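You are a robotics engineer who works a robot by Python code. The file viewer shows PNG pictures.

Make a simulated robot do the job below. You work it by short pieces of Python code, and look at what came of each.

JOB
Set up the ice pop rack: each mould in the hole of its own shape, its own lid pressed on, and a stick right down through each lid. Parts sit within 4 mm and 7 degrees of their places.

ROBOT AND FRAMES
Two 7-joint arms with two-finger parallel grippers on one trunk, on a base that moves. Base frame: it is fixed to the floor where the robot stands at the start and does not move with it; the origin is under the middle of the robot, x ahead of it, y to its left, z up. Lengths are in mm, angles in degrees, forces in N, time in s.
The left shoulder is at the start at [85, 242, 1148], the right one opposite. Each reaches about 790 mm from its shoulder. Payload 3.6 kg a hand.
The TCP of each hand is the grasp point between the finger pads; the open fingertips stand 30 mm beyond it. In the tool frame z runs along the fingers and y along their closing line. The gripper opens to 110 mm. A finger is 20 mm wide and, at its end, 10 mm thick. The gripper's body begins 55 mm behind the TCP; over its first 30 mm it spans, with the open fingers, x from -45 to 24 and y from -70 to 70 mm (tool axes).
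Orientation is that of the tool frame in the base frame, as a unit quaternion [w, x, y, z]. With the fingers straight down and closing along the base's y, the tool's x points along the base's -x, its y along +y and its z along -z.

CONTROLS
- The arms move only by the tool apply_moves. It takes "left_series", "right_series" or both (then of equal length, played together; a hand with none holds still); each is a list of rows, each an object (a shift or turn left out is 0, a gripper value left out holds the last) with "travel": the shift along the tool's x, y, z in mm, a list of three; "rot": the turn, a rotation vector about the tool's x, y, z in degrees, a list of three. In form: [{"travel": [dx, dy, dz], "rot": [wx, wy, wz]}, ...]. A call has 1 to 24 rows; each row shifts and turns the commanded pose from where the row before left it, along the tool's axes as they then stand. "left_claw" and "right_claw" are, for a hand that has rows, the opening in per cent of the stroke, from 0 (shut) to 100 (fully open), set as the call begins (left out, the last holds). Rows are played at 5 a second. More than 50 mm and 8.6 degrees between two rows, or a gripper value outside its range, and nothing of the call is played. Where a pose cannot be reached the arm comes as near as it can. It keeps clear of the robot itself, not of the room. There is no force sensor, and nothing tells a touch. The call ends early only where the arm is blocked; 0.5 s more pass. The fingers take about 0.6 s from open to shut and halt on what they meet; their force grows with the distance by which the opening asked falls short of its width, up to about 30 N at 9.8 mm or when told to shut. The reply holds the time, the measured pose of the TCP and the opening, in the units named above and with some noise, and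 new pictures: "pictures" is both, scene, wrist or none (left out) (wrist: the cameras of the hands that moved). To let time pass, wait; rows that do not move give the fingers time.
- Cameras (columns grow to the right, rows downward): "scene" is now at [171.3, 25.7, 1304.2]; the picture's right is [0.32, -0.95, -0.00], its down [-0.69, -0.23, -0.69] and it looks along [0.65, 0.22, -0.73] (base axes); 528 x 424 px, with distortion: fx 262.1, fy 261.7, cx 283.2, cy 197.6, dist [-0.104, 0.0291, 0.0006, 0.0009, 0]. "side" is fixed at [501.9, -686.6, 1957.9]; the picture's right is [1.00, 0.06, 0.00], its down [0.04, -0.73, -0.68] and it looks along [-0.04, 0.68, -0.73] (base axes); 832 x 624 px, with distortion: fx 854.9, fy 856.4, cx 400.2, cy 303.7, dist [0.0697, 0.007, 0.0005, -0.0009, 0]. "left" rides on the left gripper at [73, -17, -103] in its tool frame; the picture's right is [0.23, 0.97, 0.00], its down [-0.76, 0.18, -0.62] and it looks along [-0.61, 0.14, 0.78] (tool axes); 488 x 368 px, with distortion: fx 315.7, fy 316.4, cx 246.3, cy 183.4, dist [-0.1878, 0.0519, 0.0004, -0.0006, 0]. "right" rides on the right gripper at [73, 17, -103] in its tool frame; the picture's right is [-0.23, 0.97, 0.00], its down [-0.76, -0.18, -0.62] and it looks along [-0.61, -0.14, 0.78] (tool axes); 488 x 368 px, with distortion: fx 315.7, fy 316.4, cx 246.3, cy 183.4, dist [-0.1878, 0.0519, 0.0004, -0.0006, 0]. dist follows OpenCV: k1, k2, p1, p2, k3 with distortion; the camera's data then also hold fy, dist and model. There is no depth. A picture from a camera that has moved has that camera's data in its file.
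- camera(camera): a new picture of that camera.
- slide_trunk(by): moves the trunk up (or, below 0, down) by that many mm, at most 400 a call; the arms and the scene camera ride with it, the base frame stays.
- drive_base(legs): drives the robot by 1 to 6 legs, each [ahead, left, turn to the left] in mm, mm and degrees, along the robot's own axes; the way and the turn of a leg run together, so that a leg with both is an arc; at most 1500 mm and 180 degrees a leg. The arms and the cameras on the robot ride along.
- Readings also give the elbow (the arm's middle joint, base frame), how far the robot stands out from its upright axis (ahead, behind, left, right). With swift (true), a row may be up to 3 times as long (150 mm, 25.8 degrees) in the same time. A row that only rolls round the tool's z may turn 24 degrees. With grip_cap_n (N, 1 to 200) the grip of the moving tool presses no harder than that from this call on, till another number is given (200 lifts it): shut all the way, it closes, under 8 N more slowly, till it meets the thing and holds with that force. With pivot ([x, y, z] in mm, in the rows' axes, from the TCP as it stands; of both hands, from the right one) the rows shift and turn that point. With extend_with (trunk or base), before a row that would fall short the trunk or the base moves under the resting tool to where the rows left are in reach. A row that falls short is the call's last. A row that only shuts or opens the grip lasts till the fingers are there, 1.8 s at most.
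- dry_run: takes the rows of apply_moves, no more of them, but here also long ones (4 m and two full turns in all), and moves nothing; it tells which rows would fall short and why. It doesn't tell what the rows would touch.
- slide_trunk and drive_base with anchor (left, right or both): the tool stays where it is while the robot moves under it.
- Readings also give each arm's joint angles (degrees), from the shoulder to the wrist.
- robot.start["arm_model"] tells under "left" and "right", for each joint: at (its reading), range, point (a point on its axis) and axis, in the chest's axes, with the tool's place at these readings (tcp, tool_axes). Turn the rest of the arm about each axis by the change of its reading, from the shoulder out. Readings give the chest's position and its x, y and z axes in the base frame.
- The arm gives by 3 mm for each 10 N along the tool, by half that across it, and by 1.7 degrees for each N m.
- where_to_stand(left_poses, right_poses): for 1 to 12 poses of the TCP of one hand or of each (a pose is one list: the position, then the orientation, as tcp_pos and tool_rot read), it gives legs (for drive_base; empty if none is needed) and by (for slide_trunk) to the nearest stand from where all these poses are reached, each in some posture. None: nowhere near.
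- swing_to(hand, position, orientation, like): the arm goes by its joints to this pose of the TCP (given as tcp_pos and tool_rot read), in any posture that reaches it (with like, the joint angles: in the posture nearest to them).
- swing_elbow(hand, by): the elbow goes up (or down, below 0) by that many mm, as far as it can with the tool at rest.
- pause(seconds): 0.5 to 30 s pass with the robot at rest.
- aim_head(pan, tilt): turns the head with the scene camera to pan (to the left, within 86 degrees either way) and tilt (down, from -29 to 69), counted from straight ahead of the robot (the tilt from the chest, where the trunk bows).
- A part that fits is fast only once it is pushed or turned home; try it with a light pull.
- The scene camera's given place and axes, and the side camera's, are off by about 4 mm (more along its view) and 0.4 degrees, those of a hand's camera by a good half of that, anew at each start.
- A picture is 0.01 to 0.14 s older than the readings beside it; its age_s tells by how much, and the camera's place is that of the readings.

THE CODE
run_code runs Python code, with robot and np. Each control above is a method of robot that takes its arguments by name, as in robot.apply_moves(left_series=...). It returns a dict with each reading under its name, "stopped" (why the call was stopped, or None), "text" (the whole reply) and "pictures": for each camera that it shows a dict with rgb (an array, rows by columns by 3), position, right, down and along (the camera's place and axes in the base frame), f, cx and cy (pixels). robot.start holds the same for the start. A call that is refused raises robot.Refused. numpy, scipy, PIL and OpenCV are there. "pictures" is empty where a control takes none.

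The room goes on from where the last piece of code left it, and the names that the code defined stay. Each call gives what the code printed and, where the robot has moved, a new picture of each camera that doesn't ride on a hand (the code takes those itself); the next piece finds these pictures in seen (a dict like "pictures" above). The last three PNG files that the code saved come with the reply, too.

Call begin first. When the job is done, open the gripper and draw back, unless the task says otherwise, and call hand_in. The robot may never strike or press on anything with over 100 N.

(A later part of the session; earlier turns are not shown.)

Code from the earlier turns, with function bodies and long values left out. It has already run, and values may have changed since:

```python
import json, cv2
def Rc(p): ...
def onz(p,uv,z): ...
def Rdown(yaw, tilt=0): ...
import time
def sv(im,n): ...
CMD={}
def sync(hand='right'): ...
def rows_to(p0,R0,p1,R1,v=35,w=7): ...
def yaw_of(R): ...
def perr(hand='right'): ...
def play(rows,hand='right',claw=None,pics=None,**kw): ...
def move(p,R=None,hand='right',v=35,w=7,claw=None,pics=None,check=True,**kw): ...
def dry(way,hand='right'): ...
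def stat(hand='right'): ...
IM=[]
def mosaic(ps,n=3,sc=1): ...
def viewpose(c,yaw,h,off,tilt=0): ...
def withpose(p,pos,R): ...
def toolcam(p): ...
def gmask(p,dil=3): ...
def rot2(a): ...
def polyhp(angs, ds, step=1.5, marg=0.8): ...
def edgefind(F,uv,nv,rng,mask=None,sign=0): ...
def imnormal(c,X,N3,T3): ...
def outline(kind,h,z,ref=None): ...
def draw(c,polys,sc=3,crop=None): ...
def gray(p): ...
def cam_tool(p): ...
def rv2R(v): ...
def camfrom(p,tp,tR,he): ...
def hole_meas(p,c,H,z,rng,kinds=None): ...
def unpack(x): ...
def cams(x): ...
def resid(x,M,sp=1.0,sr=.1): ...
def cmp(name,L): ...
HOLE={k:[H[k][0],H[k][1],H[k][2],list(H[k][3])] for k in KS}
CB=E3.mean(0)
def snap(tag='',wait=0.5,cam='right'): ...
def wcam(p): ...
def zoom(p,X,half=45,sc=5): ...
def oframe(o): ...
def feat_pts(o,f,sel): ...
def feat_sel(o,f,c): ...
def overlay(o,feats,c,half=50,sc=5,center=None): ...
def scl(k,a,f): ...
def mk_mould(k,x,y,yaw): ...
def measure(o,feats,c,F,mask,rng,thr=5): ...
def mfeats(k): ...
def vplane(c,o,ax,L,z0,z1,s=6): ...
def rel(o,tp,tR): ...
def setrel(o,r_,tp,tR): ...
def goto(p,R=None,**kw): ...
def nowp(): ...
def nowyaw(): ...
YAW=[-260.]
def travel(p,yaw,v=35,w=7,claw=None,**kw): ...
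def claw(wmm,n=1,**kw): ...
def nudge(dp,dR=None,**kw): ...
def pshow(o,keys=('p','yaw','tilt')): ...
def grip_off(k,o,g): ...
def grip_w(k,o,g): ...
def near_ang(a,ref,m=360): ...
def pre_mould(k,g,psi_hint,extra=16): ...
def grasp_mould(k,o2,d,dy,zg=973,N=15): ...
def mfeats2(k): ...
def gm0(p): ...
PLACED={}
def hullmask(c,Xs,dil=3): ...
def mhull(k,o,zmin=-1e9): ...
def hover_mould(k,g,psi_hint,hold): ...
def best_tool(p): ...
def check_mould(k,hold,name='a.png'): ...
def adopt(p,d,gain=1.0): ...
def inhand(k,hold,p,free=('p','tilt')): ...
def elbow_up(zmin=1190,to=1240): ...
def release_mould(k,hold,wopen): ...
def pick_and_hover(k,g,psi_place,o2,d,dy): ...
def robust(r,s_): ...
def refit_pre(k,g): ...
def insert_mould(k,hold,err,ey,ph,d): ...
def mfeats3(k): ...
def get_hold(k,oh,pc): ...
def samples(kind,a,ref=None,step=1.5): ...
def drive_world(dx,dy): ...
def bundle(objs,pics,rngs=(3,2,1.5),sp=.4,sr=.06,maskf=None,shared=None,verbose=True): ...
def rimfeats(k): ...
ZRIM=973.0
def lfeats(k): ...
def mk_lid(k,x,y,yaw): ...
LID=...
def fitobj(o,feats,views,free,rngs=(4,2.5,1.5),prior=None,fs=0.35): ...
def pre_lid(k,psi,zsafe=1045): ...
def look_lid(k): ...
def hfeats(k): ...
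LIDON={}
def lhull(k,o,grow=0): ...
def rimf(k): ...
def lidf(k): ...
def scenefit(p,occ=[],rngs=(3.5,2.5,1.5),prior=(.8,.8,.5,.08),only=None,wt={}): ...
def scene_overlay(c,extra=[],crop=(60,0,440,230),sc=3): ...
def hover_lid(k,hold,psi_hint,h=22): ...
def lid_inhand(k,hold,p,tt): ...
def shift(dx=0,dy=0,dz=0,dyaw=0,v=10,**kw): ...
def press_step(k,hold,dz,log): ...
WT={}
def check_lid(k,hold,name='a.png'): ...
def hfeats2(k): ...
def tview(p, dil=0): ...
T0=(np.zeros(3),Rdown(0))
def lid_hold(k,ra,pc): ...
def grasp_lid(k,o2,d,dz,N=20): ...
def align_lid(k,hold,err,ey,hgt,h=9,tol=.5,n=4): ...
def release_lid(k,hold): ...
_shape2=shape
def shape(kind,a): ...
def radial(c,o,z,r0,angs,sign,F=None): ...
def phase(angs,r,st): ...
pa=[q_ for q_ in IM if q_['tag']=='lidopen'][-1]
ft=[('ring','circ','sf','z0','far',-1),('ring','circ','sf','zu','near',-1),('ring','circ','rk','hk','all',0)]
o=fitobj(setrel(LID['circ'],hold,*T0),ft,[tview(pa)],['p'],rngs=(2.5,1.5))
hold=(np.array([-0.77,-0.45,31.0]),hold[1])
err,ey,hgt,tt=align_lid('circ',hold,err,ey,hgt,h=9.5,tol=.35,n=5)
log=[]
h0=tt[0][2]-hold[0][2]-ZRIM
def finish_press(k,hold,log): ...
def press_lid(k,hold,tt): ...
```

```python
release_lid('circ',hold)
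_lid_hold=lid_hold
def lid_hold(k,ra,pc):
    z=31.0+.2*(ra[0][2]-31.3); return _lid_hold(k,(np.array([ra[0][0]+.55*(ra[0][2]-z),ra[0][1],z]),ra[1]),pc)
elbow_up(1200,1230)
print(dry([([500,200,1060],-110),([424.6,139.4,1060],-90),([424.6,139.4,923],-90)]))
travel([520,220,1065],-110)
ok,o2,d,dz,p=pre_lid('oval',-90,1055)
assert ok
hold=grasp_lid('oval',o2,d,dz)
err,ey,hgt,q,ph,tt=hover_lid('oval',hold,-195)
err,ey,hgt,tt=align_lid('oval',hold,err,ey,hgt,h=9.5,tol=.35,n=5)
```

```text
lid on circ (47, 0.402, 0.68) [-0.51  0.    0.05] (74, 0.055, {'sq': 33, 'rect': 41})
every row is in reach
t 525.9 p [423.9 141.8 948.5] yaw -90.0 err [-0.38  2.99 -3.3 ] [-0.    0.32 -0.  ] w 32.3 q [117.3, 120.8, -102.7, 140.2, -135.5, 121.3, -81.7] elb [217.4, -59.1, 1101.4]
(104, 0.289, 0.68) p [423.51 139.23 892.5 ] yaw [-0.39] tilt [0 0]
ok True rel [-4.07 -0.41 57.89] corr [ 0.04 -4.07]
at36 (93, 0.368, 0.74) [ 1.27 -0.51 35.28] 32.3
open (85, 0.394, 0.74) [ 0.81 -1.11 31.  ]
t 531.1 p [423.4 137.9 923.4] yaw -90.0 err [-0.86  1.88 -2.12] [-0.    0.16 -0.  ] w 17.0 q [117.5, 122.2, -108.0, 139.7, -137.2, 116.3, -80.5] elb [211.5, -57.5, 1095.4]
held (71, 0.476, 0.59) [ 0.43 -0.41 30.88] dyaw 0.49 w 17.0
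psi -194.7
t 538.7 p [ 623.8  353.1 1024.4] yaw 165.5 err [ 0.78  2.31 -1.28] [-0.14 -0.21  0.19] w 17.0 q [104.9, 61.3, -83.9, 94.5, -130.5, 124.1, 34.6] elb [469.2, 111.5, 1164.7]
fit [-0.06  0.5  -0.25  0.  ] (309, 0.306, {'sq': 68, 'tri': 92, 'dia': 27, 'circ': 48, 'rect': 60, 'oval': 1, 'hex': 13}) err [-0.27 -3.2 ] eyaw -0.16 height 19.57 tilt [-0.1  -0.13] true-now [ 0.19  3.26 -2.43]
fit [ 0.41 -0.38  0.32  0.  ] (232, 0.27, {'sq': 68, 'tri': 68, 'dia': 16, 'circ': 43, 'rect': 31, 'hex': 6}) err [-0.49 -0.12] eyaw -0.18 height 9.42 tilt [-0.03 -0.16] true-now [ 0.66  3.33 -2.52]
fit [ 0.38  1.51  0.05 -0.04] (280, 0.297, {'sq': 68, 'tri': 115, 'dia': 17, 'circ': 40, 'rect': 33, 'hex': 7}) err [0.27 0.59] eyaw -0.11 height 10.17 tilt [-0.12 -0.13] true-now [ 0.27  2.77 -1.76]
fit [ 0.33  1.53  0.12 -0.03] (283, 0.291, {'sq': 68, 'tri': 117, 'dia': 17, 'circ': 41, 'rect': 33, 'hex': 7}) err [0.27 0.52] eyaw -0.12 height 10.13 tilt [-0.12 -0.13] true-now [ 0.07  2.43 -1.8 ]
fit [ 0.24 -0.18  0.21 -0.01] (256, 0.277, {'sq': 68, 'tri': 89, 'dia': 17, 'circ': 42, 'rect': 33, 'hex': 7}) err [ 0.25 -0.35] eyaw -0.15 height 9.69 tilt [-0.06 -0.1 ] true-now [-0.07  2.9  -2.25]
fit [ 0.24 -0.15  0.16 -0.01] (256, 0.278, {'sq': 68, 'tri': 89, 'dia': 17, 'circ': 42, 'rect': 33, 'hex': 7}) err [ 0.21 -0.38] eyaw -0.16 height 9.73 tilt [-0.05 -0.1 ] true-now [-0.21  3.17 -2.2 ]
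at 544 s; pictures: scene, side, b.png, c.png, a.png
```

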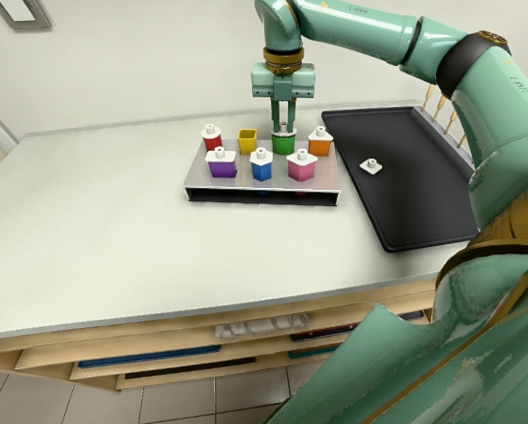

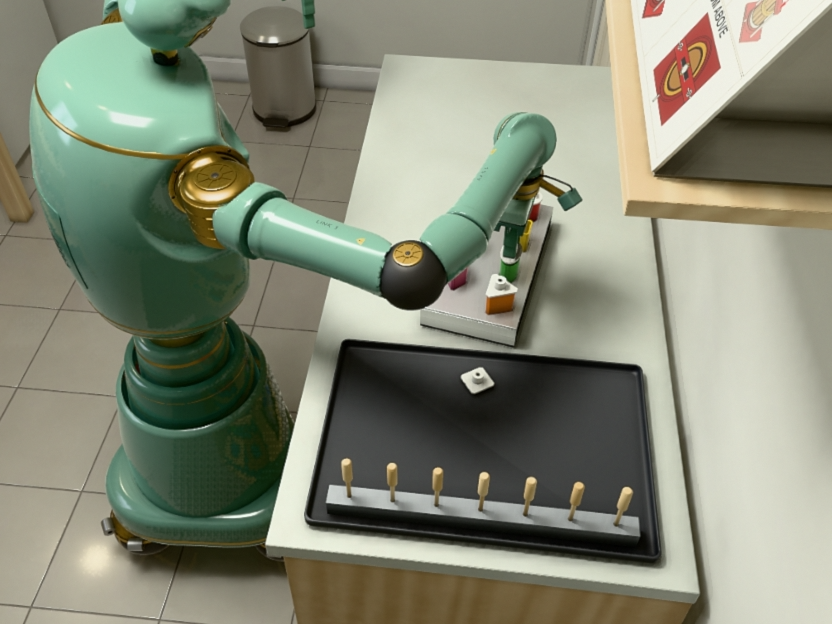

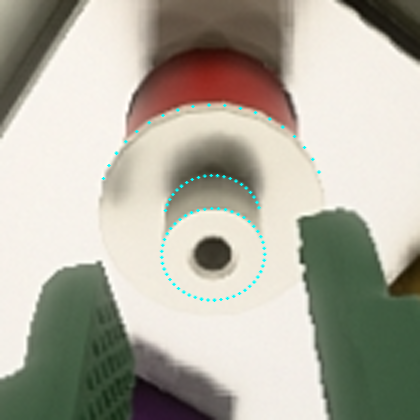

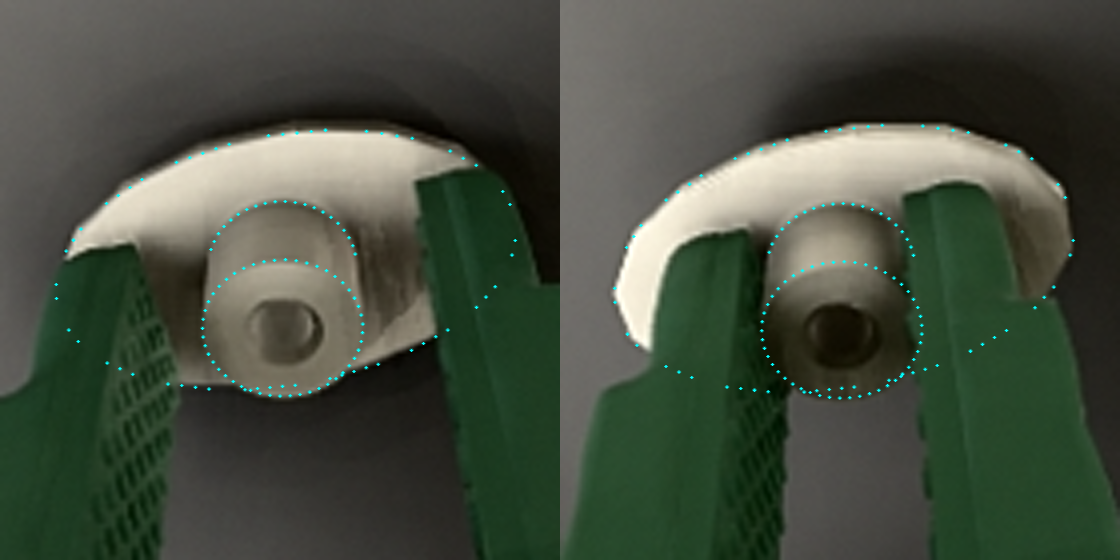

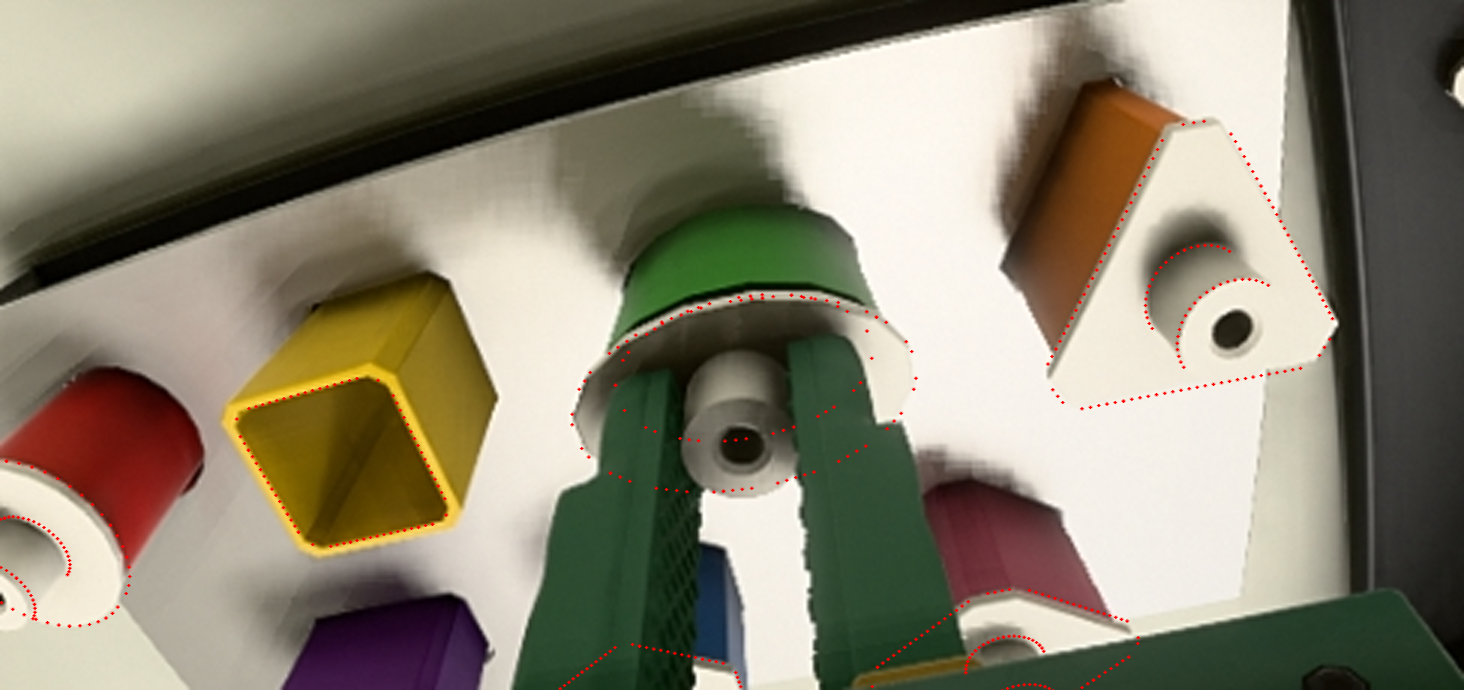

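```python
press_lid('oval',hold,tt)
```

```text
cmd h 4.5 h 4.87 read h 5.84 slip -0.65 xy [0.51 0.03] tilt [-0.14 -0.17] (241, 0.312) w 17.0
cmd h 0.0 h 2.32 read h 2.85 slip -0.66 xy [-0.13  0.1 ] tilt [ 0.08 -0.03] (239, 0.28) w 17.0
cmd h -6.5 h 2.20 read h 2.49 slip -0.73 xy [-0.66  0.57] tilt [ 0.13 -0.5 ] (240, 0.265) w 17.0
cmd h 11.5 h 11.38 read h 12.80 slip -0.75 xy [ 0.38 -0.21] tilt [0.12 0.09] (269, 0.301) w 17.0
cmd h -0.5 h 2.01 read h 2.35 slip -0.69 xy [-0.27 -0.15] tilt [ 0.19 -0.03] (213, 0.307) w 17.0
at 552 s; pictures: scene, side, c.png
```

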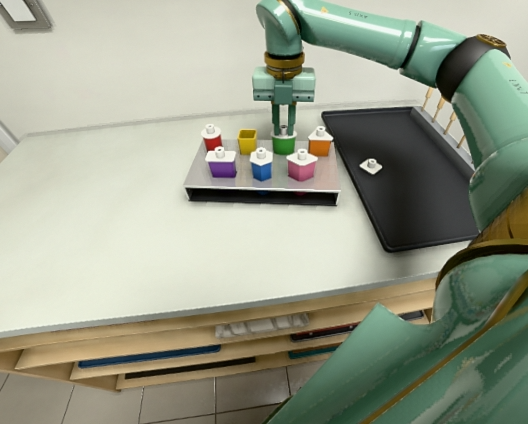

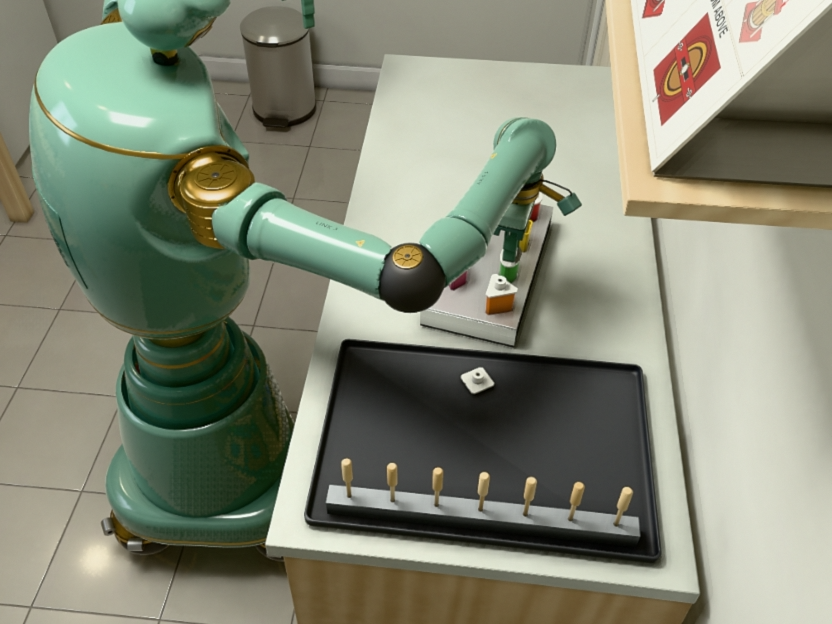

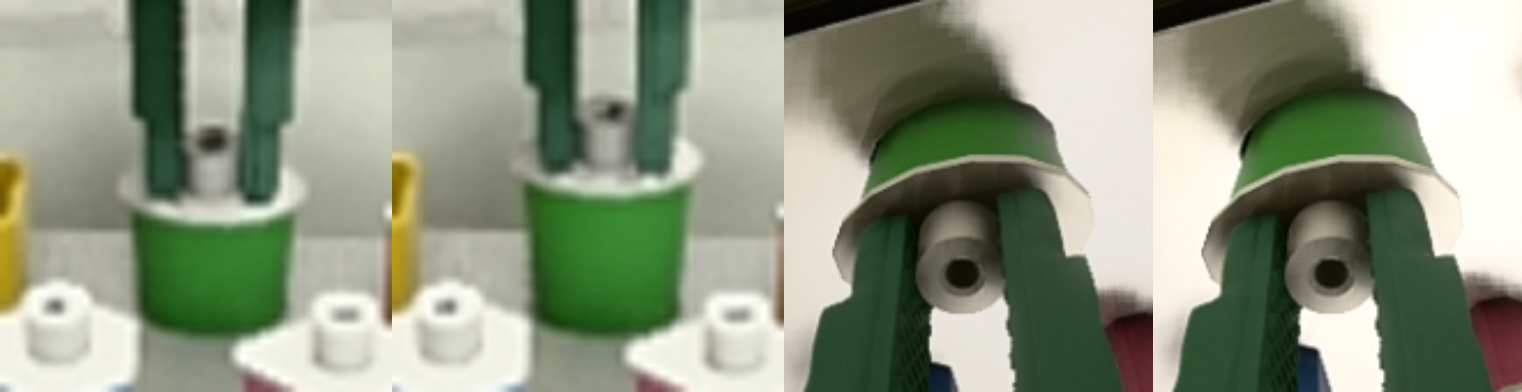

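```python
cb=CB.copy(); release_lid('oval',hold); CB[:]=cb
travel([590,220,1060],-160)
ok,o2,d,dz,p=pre_lid('sq',-150,1050)
assert ok
hold=grasp_lid('sq',o2,d,dz)
p0=nowp(); travel([p0[0],p0[1],1050],YAW[0]); psi=-194.8; xt=Rdown(psi)[:,0]; dd={'circ':[],'oval':[]}
for off in (22,14):
    travel([*(np.array(PLACED['sq']['p'][:2])-off*xt[:2]),1050],psi); travel([*(np.array(PLACED['sq']['p'][:2])-off*xt[:2]),ZRIM+28+hold[0][2]],psi)
    p=snap('sqrim'); oh=setrel(LID['sq'],hold,*best_tool(p)); d,q,tt,c=scenefit(p,lhull('sq',oh),only=['sq']); print(d,q)
    for k in dd:
        o=fitobj(LIDON[k],lidf(k),[(c,gmask(p,2))],[('p',0),('p',1)],rngs=(3,2,1.5)); dd[k].append(np.array(o['p'])-LIDON[k]['p']); print(k,o['q'],dd[k][-1])
for k in dd: LIDON[k]['p']=list(np.array(LIDON[k]['p'])+np.mean(dd[k],0)); WT[k]=1.
for k in('tri','dia','hex','rect'): WT[k]=.2
err,ey,hgt,q,ph,tt=hover_lid('sq',hold,-195)
err,ey,hgt,tt=align_lid('sq',hold,err,ey,hgt,h=9.5,tol=.35,n=5)
```

```text
lid on oval (73, 0.332, 0.71) [-0.85  0.13  0.11] (342, 0.301, {'sq': 68, 'tri': 94, 'dia': 12, 'circ': 55, 'rect': 74, 'hex': 39})
t 559.1 p [570.8 148.  950.5] yaw -150.3 err [-1.56  0.94 -3.5 ] [ 0.14 -0.08 -0.34] w 32.3 q [111.6, 97.2, -100.1, 109.5, -127.0, 111.0, -23.4] elb [335.8, -26.2, 1139.5]
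(141, 0.194, 0.87) p [571.52 151.71 891.34] yaw [30.28] tilt [0 0]
ok True rel [ 0.6  -1.9  60.46] corr [-0.19  1.55]
at36 (89, 0.352, 0.7) [-1.08 -0.56 35.75] 32.3
open (80, 0.451, 0.75) [-0.1  -0.48 31.35]
t 564.5 p [569.8 150.2 922.6] yaw -149.9 err [-1.37  2.02 -2.09] [-0.11 -0.03  0.13] w 17.1 q [109.0, 96.8, -103.0, 109.5, -125.0, 103.6, -19.8] elb [342.6, -21.0, 1136.4]
held (72, 0.315, 0.74) [ 0.24 -0.42 30.95] dyaw -0.08 w 17.1
[ 0.29 -0.54 -0.06  0.  ] (27, 0.081, {'sq': 27})
circ (82, 0.304, 0.66) [0.54 0.45 0.  ]
oval (73, 0.423, 0.67) [ 0.37 -0.75  0.  ]
[ 0.27 -0.83 -0.12 -0.  ] (22, 0.048, {'sq': 22})
circ (78, 0.345, 0.63) [0.33 0.73 0.  ]
oval (74, 0.322, 0.74) [ 0.32 -0.89  0.  ]
psi -194.8
t 574.9 p [ 643.7  424.5 1026.3] yaw 165.2 err [ 2.03  1.95 -1.65] [0.14 0.21 0.02] w 17.1 q [101.8, 47.8, -79.4, 82.4, -135.4, 126.9, 34.3] elb [493.5, 184.5, 1157.6]
fit [-0.98 -0.2   0.13 -0.03] (228, 0.367, {'tri': 8, 'dia': 39, 'circ': 80, 'rect': 10, 'oval': 68, 'hex': 23}) err [-0.78  1.41] eyaw 0.02 height 21.65 tilt [0.22 0.12] true-now [ 0.85 -1.54 -0.35]
fit [-0.63 -0.9   0.06  0.05] (183, 0.333, {'dia': 29, 'circ': 70, 'rect': 3, 'oval': 71, 'hex': 10}) err [0.26 0.34] eyaw 0.03 height 9.38 tilt [0.19 0.09] true-now [ 0.58 -1.86 -0.47]
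fit [-0.64 -0.87  0.07  0.04] (186, 0.329, {'dia': 31, 'circ': 72, 'rect': 3, 'oval': 69, 'hex': 11}) err [0.27 0.33] eyaw 0.04 height 9.49 tilt [0.19 0.09] true-now [ 0.38 -2.1  -0.35]
fit [-0.65 -0.94  0.07  0.05] (183, 0.33, {'dia': 30, 'circ': 71, 'rect': 3, 'oval': 69, 'hex': 10}) err [0.29 0.32] eyaw 0.04 height 9.47 tilt [0.19 0.09] true-now [ 0.17 -2.32 -0.38]
fit [-0.64 -0.84  0.07  0.04] (187, 0.325, {'dia': 31, 'circ': 72, 'rect': 3, 'oval': 70, 'hex': 11}) err [0.29 0.32] eyaw 0.04 height 9.47 tilt [0.19 0.09] true-now [-0.03 -2.54 -0.38]
fit [ 0.27 -0.45  0.03  0.06] (188, 0.337, {'dia': 30, 'circ': 71, 'rect': 4, 'oval': 72, 'hex': 11}) err [-0.43 -1.  ] eyaw 0.02 height 8.86 tilt [0.15 0.16] true-now [ 0.53 -1.42 -0.99]
at 580 s; pictures: scene, side, b.png, c.png, a.png
```

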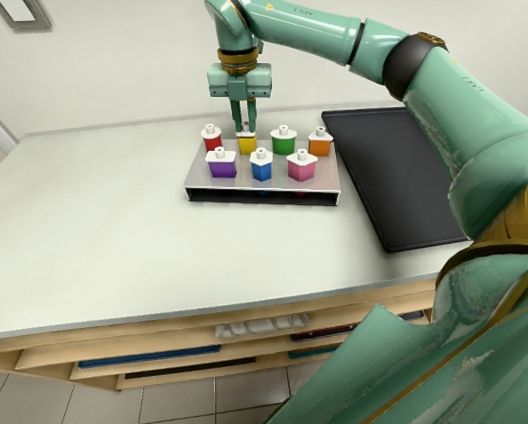

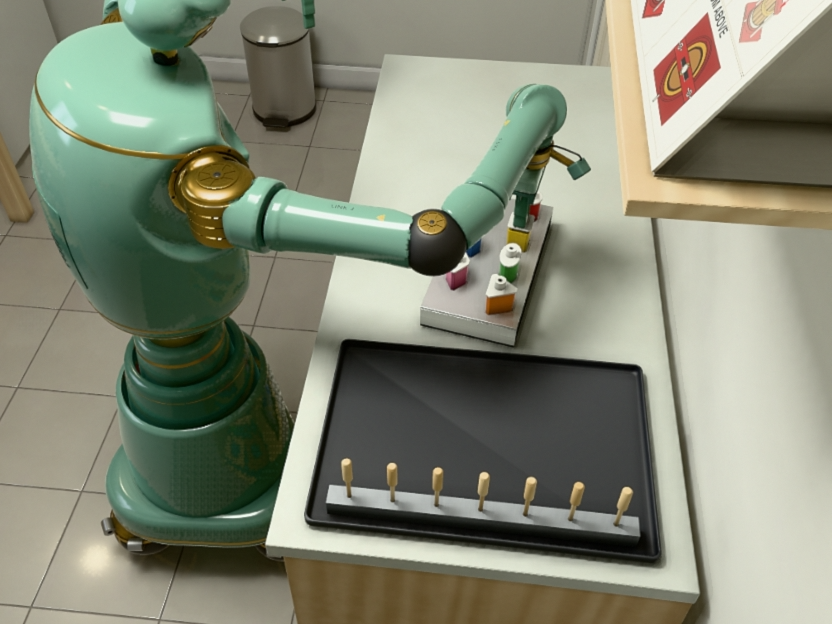

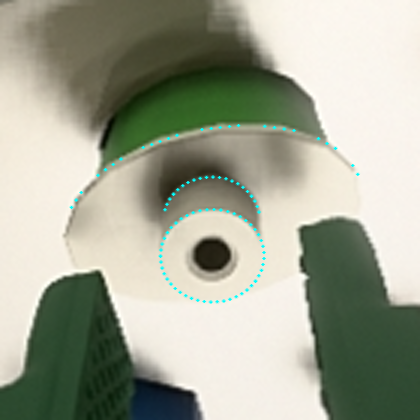

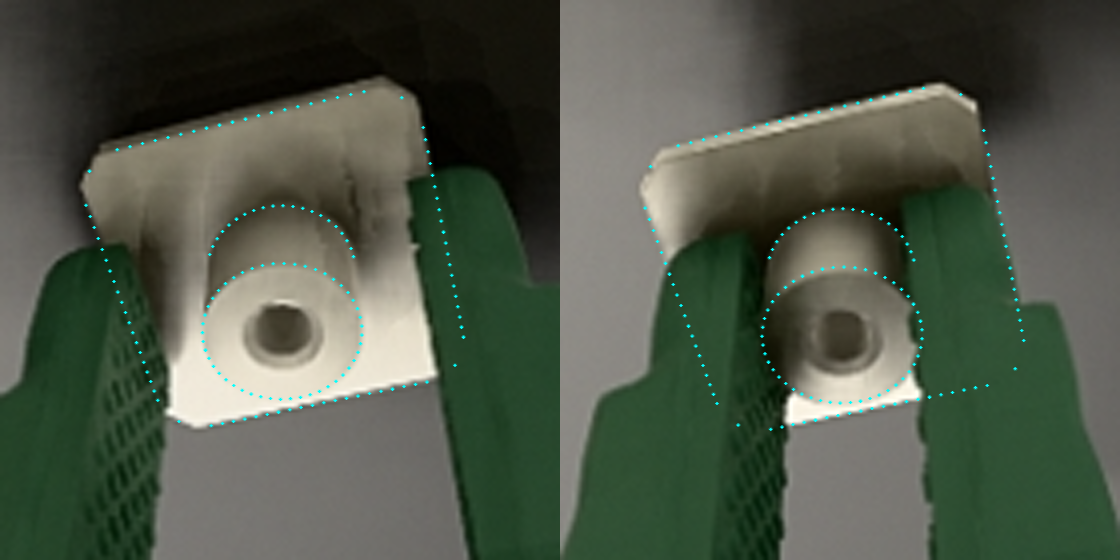

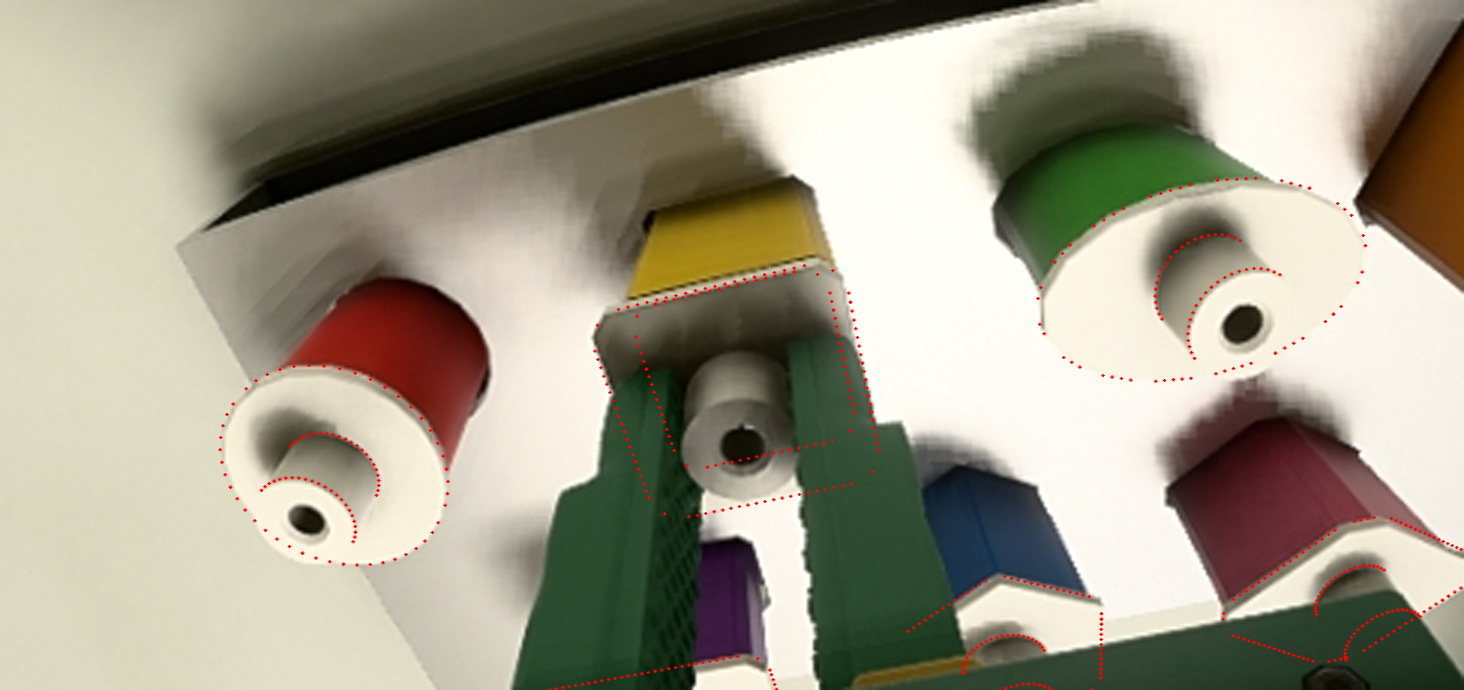

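```python
def align_lid(k,hold,err,ey,hgt,h=9.5,tol=.45,n=6):
    for i in range(n):
        g=1 if i==0 and np.linalg.norm(err)>1.5 else .7; dz=h-hgt
        if abs(dz)<1.3: dz=1.3 if hgt<h+.3 else -1.3
        shift(err[0]*g,err[1]*g,dz,ey if abs(ey)>.25 else 0,v=6); err,ey,hgt,q,ph,tt=check_lid(k,hold)
        assert np.linalg.norm(err)<3
        if np.linalg.norm(err)<tol and abs(ey)<.5: break
    return err,ey,hgt,tt
err,ey,hgt,tt=align_lid('sq',hold,err,ey,hgt)
assert np.linalg.norm(err)<.6
press_lid('sq',hold,tt)
```

```text
fit [-0.3  -0.93 -0.21  0.  ] (204, 0.343, {'dia': 36, 'circ': 74, 'rect': 3, 'oval': 73, 'hex': 18}) err [-0.18  0.34] eyaw 0.03 height 10.69 tilt [0.18 0.17] true-now [ 0.58 -2.08 -0.45]
cmd h 4.5 h 4.77 read h 5.29 slip -1.01 xy [-0.13 -0.08] tilt [0.06 0.17] (158, 0.25) w 17.1
cmd h 0.0 h 1.84 read h 1.81 slip -0.98 xy [-0.02  0.02] tilt [ 0.17 -0.07] (151, 0.32) w 17.1
cmd h -6.5 h 1.77 read h 1.64 slip -1.07 xy [-0.15  0.19] tilt [ 0.26 -0.14] (159, 0.322) w 17.1
cmd h 11.5 h 11.70 read h 11.09 slip -1.12 xy [0.09 0.06] tilt [0.2  0.08] (194, 0.323) w 17.1
cmd h -0.5 h 1.95 read h 2.31 slip -1.04 xy [-0.01  0.48] tilt [0.19 0.  ] (160, 0.288) w 17.1
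at 590 s; pictures: scene, side, a.png, c.png
```

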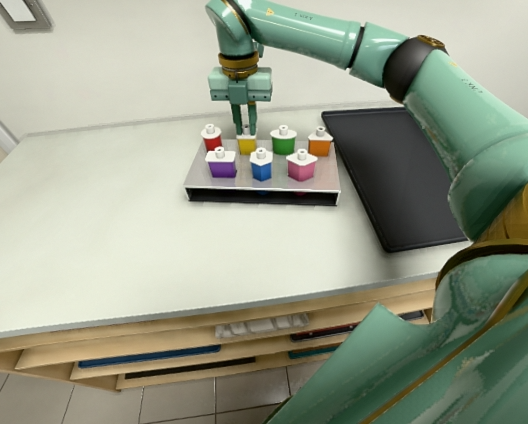

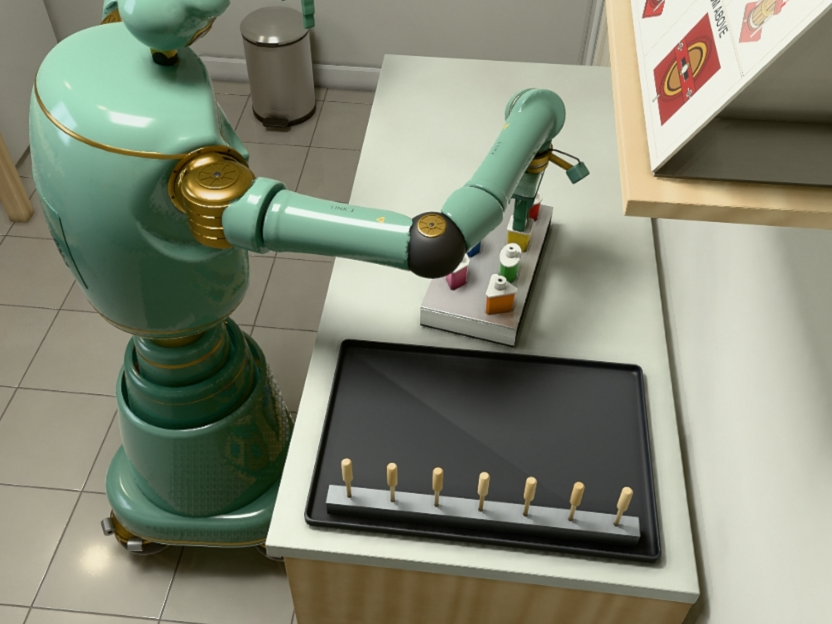

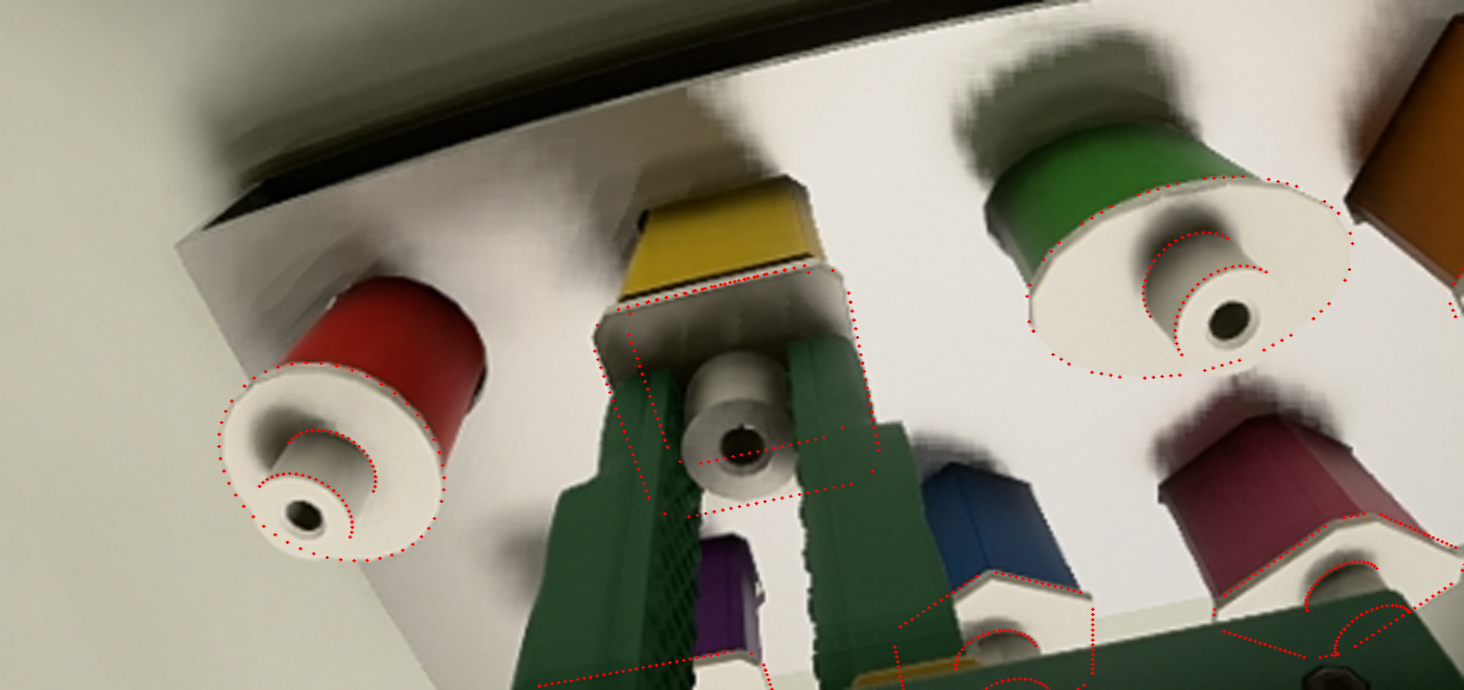

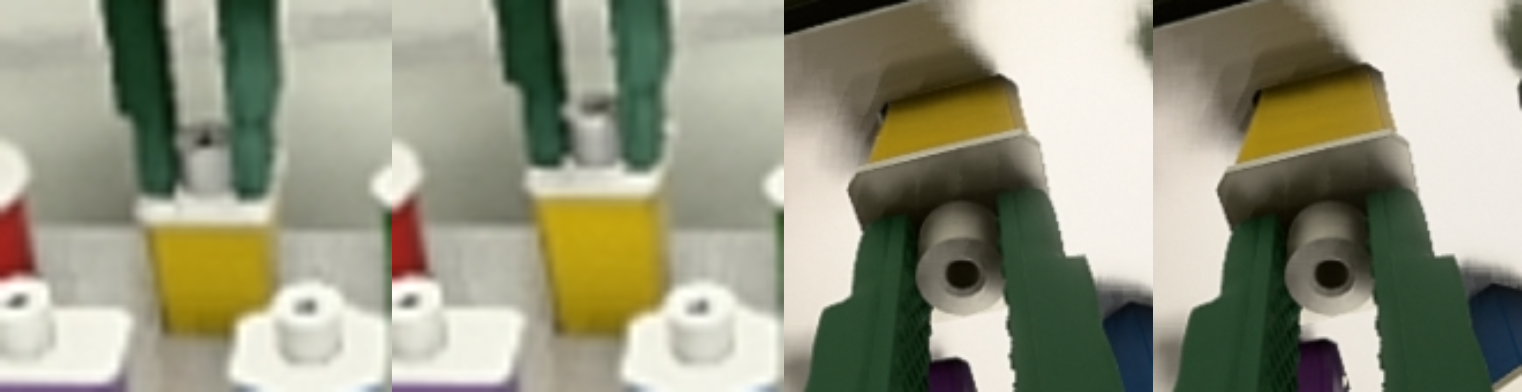

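```python
cb=CB.copy(); release_lid('sq',hold); CB[:]=cb
views=[([650,450,1085],-195),([630,340,1085],-195),([600,300,1085],-270),([610,420,1085],-280),([620,480,1085],-105),([590,380,1085],-100),([560,340,1085],-30),([590,450,1085],-20)]
print(dry(views))
n0=len(IM); travel(views[0][0],views[0][1]); claw(110,4)
for p_,y_ in views:
    travel(p_,y_); snap('lidsurvey')
stat(); sv(mosaic(IM[n0:]),'a.png'); LS=IM[n0:]
def kfeats(k): return [('ring',k,'sf','zu','near',0),('ring','circ','rk','hk','near',-1),('ring','circ','rh','hh','all',1)]
for k in LIDON: LIDON[k]['hh']=[13.]; LIDON[k]['rh']=[3.1]; LIDON[k]['zu']=[-2.2]
objs={k:(LIDON[k],kfeats(k),['p']+([] if k=='circ' else ['yaw']),{'yaw':1,'p':1.5}) for k in LIDON}
t0=time.time(); O,cs,D=bundle(objs,LS,rngs=(3,2,1.5),shared=[('hh',0,1),('rh',0,.5),('zu',0,.5)]); print(time.time()-t0)
for k,o in O.items(): print(k,end=' '); pshow(o,('p','yaw','hh','rh','zu')); print('     off hole',np.array(o['p'][:2])-HOLE[k][:2],round(o['yaw'][0]-HOLE[k][2],2))
sv(mosaic([overlay(O[k],kfeats(k),cs[j],40,4) for k,j in [('dia',6),('hex',5),('sq',0),('tri',1),('oval',1),('rect',7),('circ',0)]],4),'b.png')
```

```text
lid on sq (64, 0.413, 0.69) [0.45 0.87 0.08] (287, 0.349, {'tri': 11, 'dia': 72, 'circ': 76, 'rect': 41, 'oval': 74, 'hex': 13})
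every row is in reach
t 616.3 p [ 589.8  449.9 1084.7] yaw -20.3 err [ 0.47  1.59 -2.75] [-0.23  0.04 -0.28] w 110.1 q [126.6, 45.1, -106.2, 90.0, -109.4, 114.0, -124.7] elb [477.6, 185.8, 1251.5]
view corr std [0.37 0.62 0.41 0.02 0.01 0.03]
31.698054790496826
dia (517, 0.157) p [536.04 334.25 976.07] yaw [75.86] hh [13.06] rh [3.19] zu [-1.08]
     off hole [-0.71  0.07] 0.33
tri (401, 0.135) p [603.76 276.48 976.09] yaw [-13.57] hh [13.06] rh [3.19] zu [-1.08]
     off hole [-0.35 -0.28] 0.91
hex (700, 0.141) p [555.61 409.1  976.17] yaw [-13.68] hh [13.06] rh [3.19] zu [-1.08]
     off hole [-0.59 -0.19] 0.79
rect (398, 0.137) p [574.8  485.78 976.04] yaw [75.98] hh [13.06] rh [3.19] zu [-1.08]
     off hole [-0.71  1.32] 0.45
circ (356, 0.148) p [662.61 503.15 976.03] yaw [-14.47] hh [13.06] rh [3.19] zu [-1.08]
     off hole [0.28 0.98] 0.0
oval (624, 0.117) p [623.56 351.33 976.06] yaw [75.75] hh [13.06] rh [3.19] zu [-1.08]
     off hole [-0.03 -0.57] 0.22
sq (683, 0.157) p [642.86 427.87 976.07] yaw [-13.69] hh [13.06] rh [3.19] zu [-1.08]
     off hole [-0.08  0.86] 0.78
at 616 s; pictures: scene, side, a.png, b.png
```

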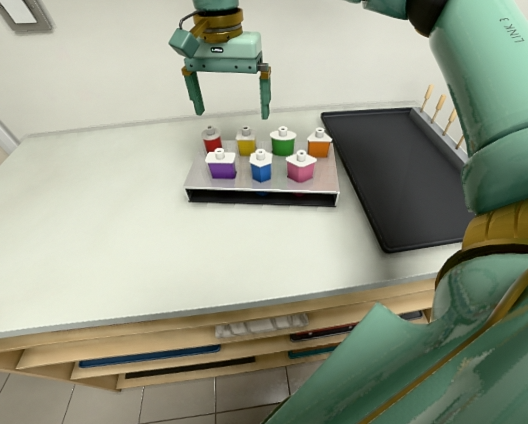

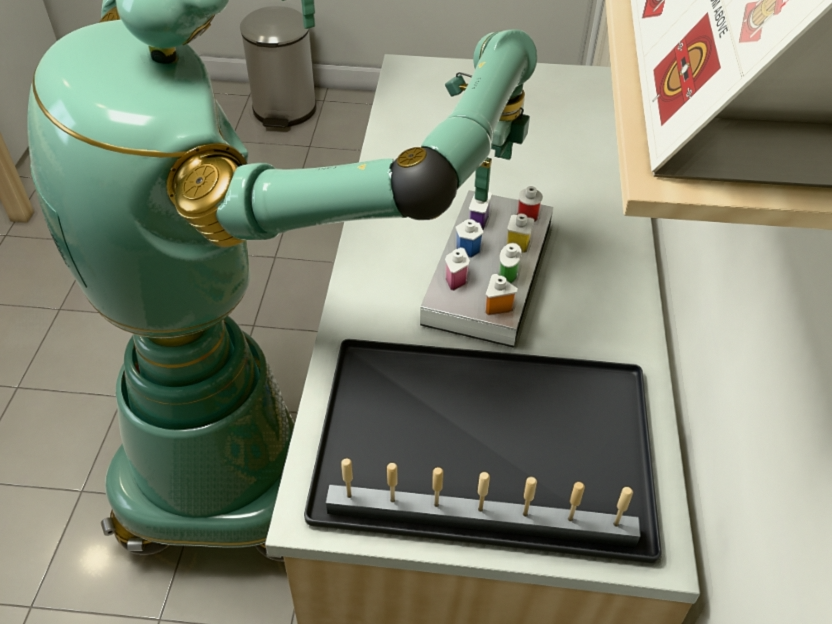

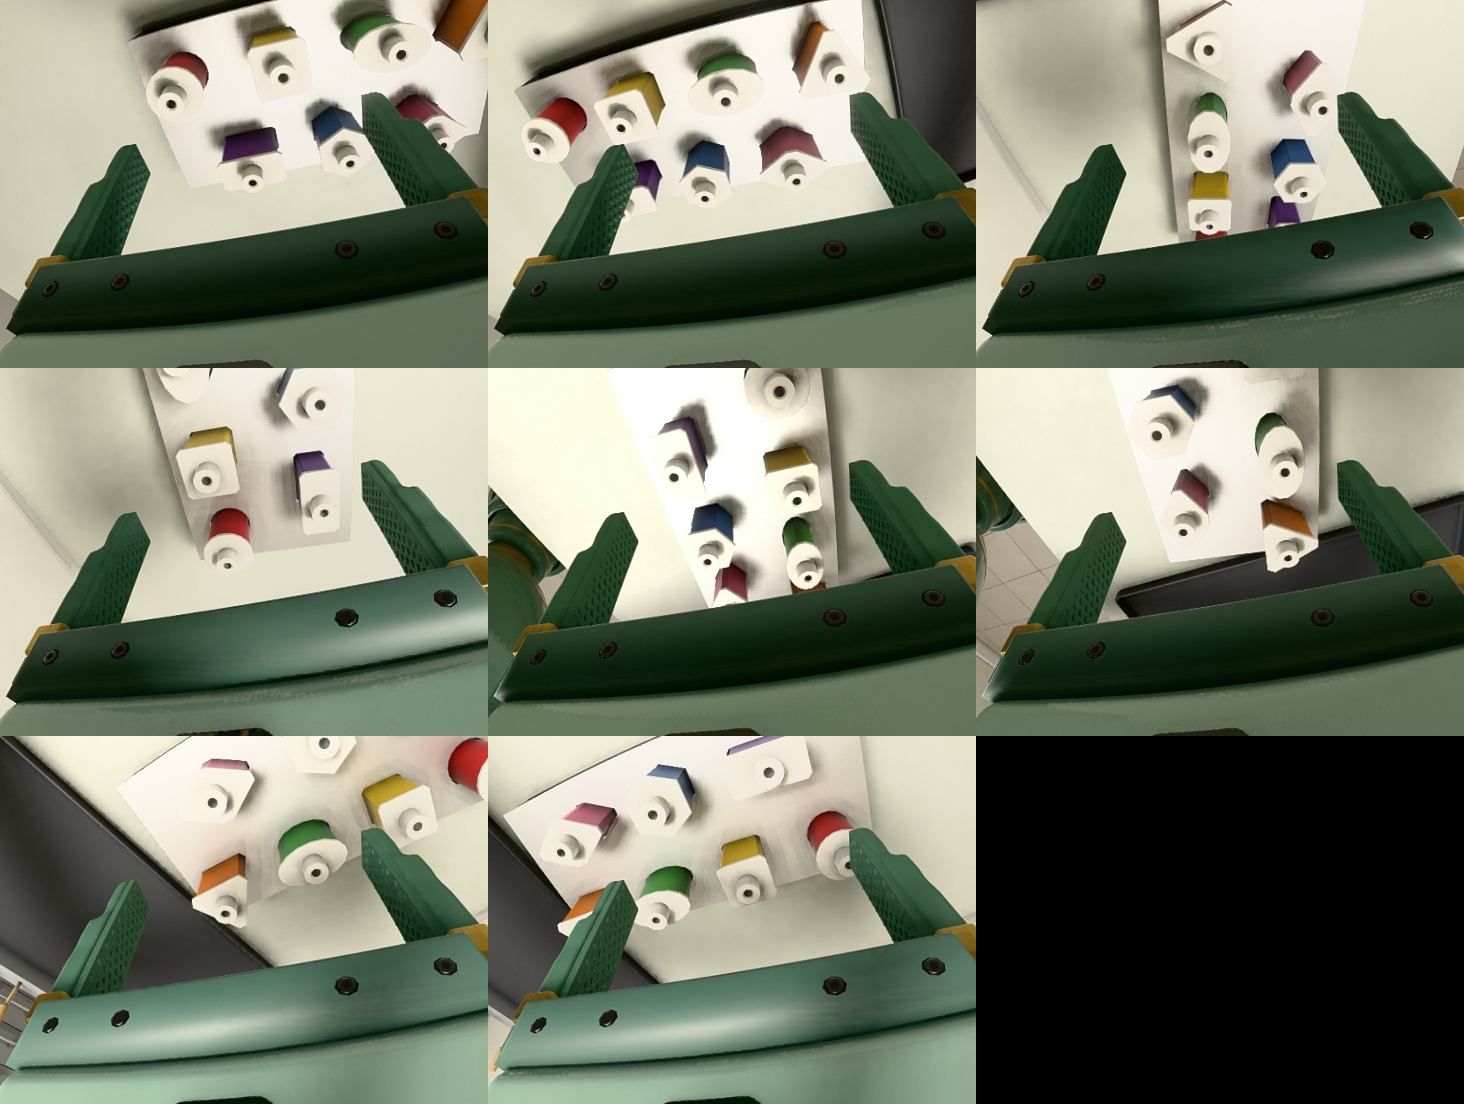

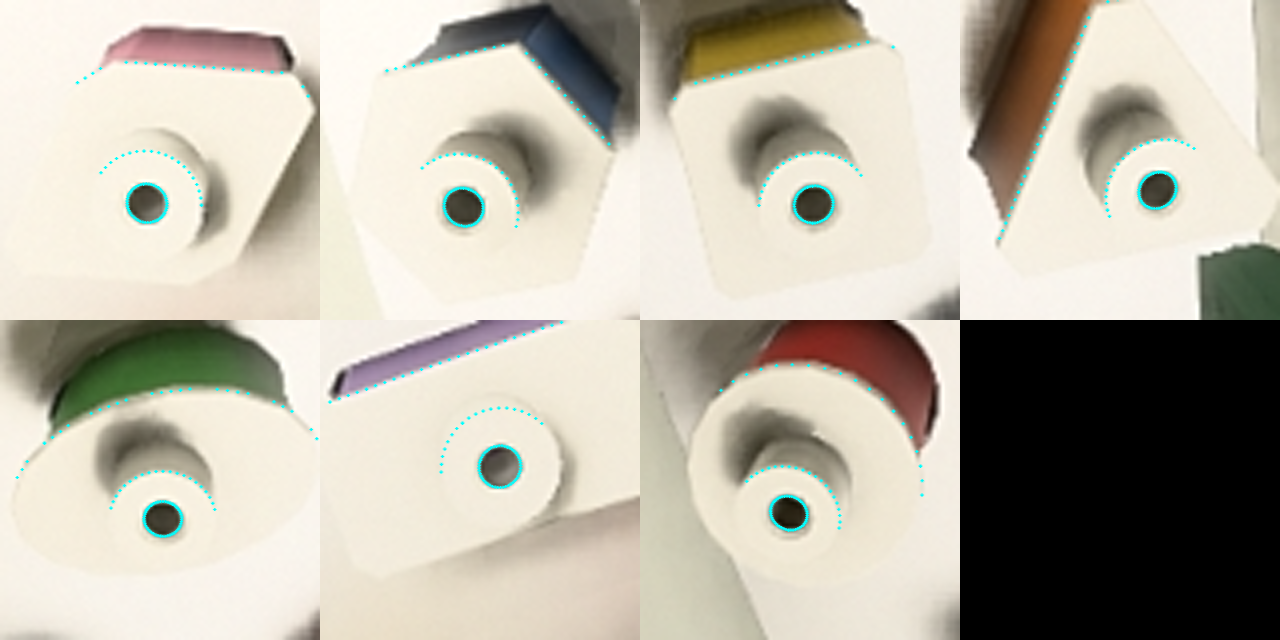

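```python
for k in LIDON: LIDON[k]=O[k]
CB[:3]=best_tool(IM[-1])[0]-CMD['right'][0]; print(CB)
views=[([500,0,1085],-95),([430,-40,1080],-110),([450,-70,1080],-170),([560,-70,1080],-190),([520,-90,1080],-245),([590,-50,1080],-100)]
print(dry([([540,200,1100],-80)]+views))
travel([540,200,1100],-80)
n0=len(IM)
for p_,y_ in views:
    travel(p_,y_); snap('sticks'); stat()
sv(mosaic(IM[n0:]),'a.png'); SV=IM[n0:]
sv(mosaic([zoom(SV[1],[394,-79,965],50,5),zoom(SV[1],[454,-83,965],50,5),zoom(SV[2],[394,-79,965],50,5)]),'b.png')
```

```text
[ 1.29  2.75 -2.67  0.    0.    0.  ]
every row is in reach
t 620.7 p [ 498.5   -0.4 1085.7] yaw -94.8 err [-0.21  2.35 -1.97] [-0.07  0.25  0.22] w 110.1 q [101.5, 115.1, -68.1, 103.2, -145.7, 148.8, -127.1] elb [237.5, -59.6, 1165.3]
t 622.3 p [ 428.4  -40.1 1080.4] yaw -110.2 err [-0.31  2.65 -2.27] [-0.16  0.03 -0.2 ] w 110.1 q [96.2, 131.0, -65.8, 109.0, -134.1, 139.8, -113.7] elb [155.3, -59.5, 1176.1]
t 625.0 p [ 446.6  -70.7 1080.7] yaw -170.4 err [-2.11  2.05 -1.97] [-0.26  0.32 -0.36] w 110.1 q [93.1, 128.1, -66.0, 100.0, -134.0, 137.0, -57.6] elb [169.5, -61.2, 1182.7]
t 626.8 p [ 558.   -70.1 1080.2] yaw 169.8 err [-0.71  2.65 -2.47] [-0.11  0.01 -0.21] w 110.1 q [81.7, 108.5, -56.6, 77.6, -138.3, 135.5, -39.6] elb [279.5, -45.4, 1190.2]
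t 629.3 p [ 516.5  -89.7 1080.1] yaw 114.9 err [-2.21  3.05 -2.57] [-0.04  0.16 -0.09] w 110.1 q [88.7, 115.4, -63.0, 82.8, -138.3, 136.1, 12.7] elb [243.9, -56.8, 1182.6]
t 634.5 p [ 588.1  -52.1 1079.7] yaw -100.3 err [-0.61  0.65 -2.97] [ 0.01  0.16 -0.3 ] w 110.1 q [56.0, 108.0, -40.8, 73.5, -122.8, 123.8, -120.9] elb [303.2, -29.5, 1218.9]
at 634 s; pictures: scene, side, a.png, b.png
```

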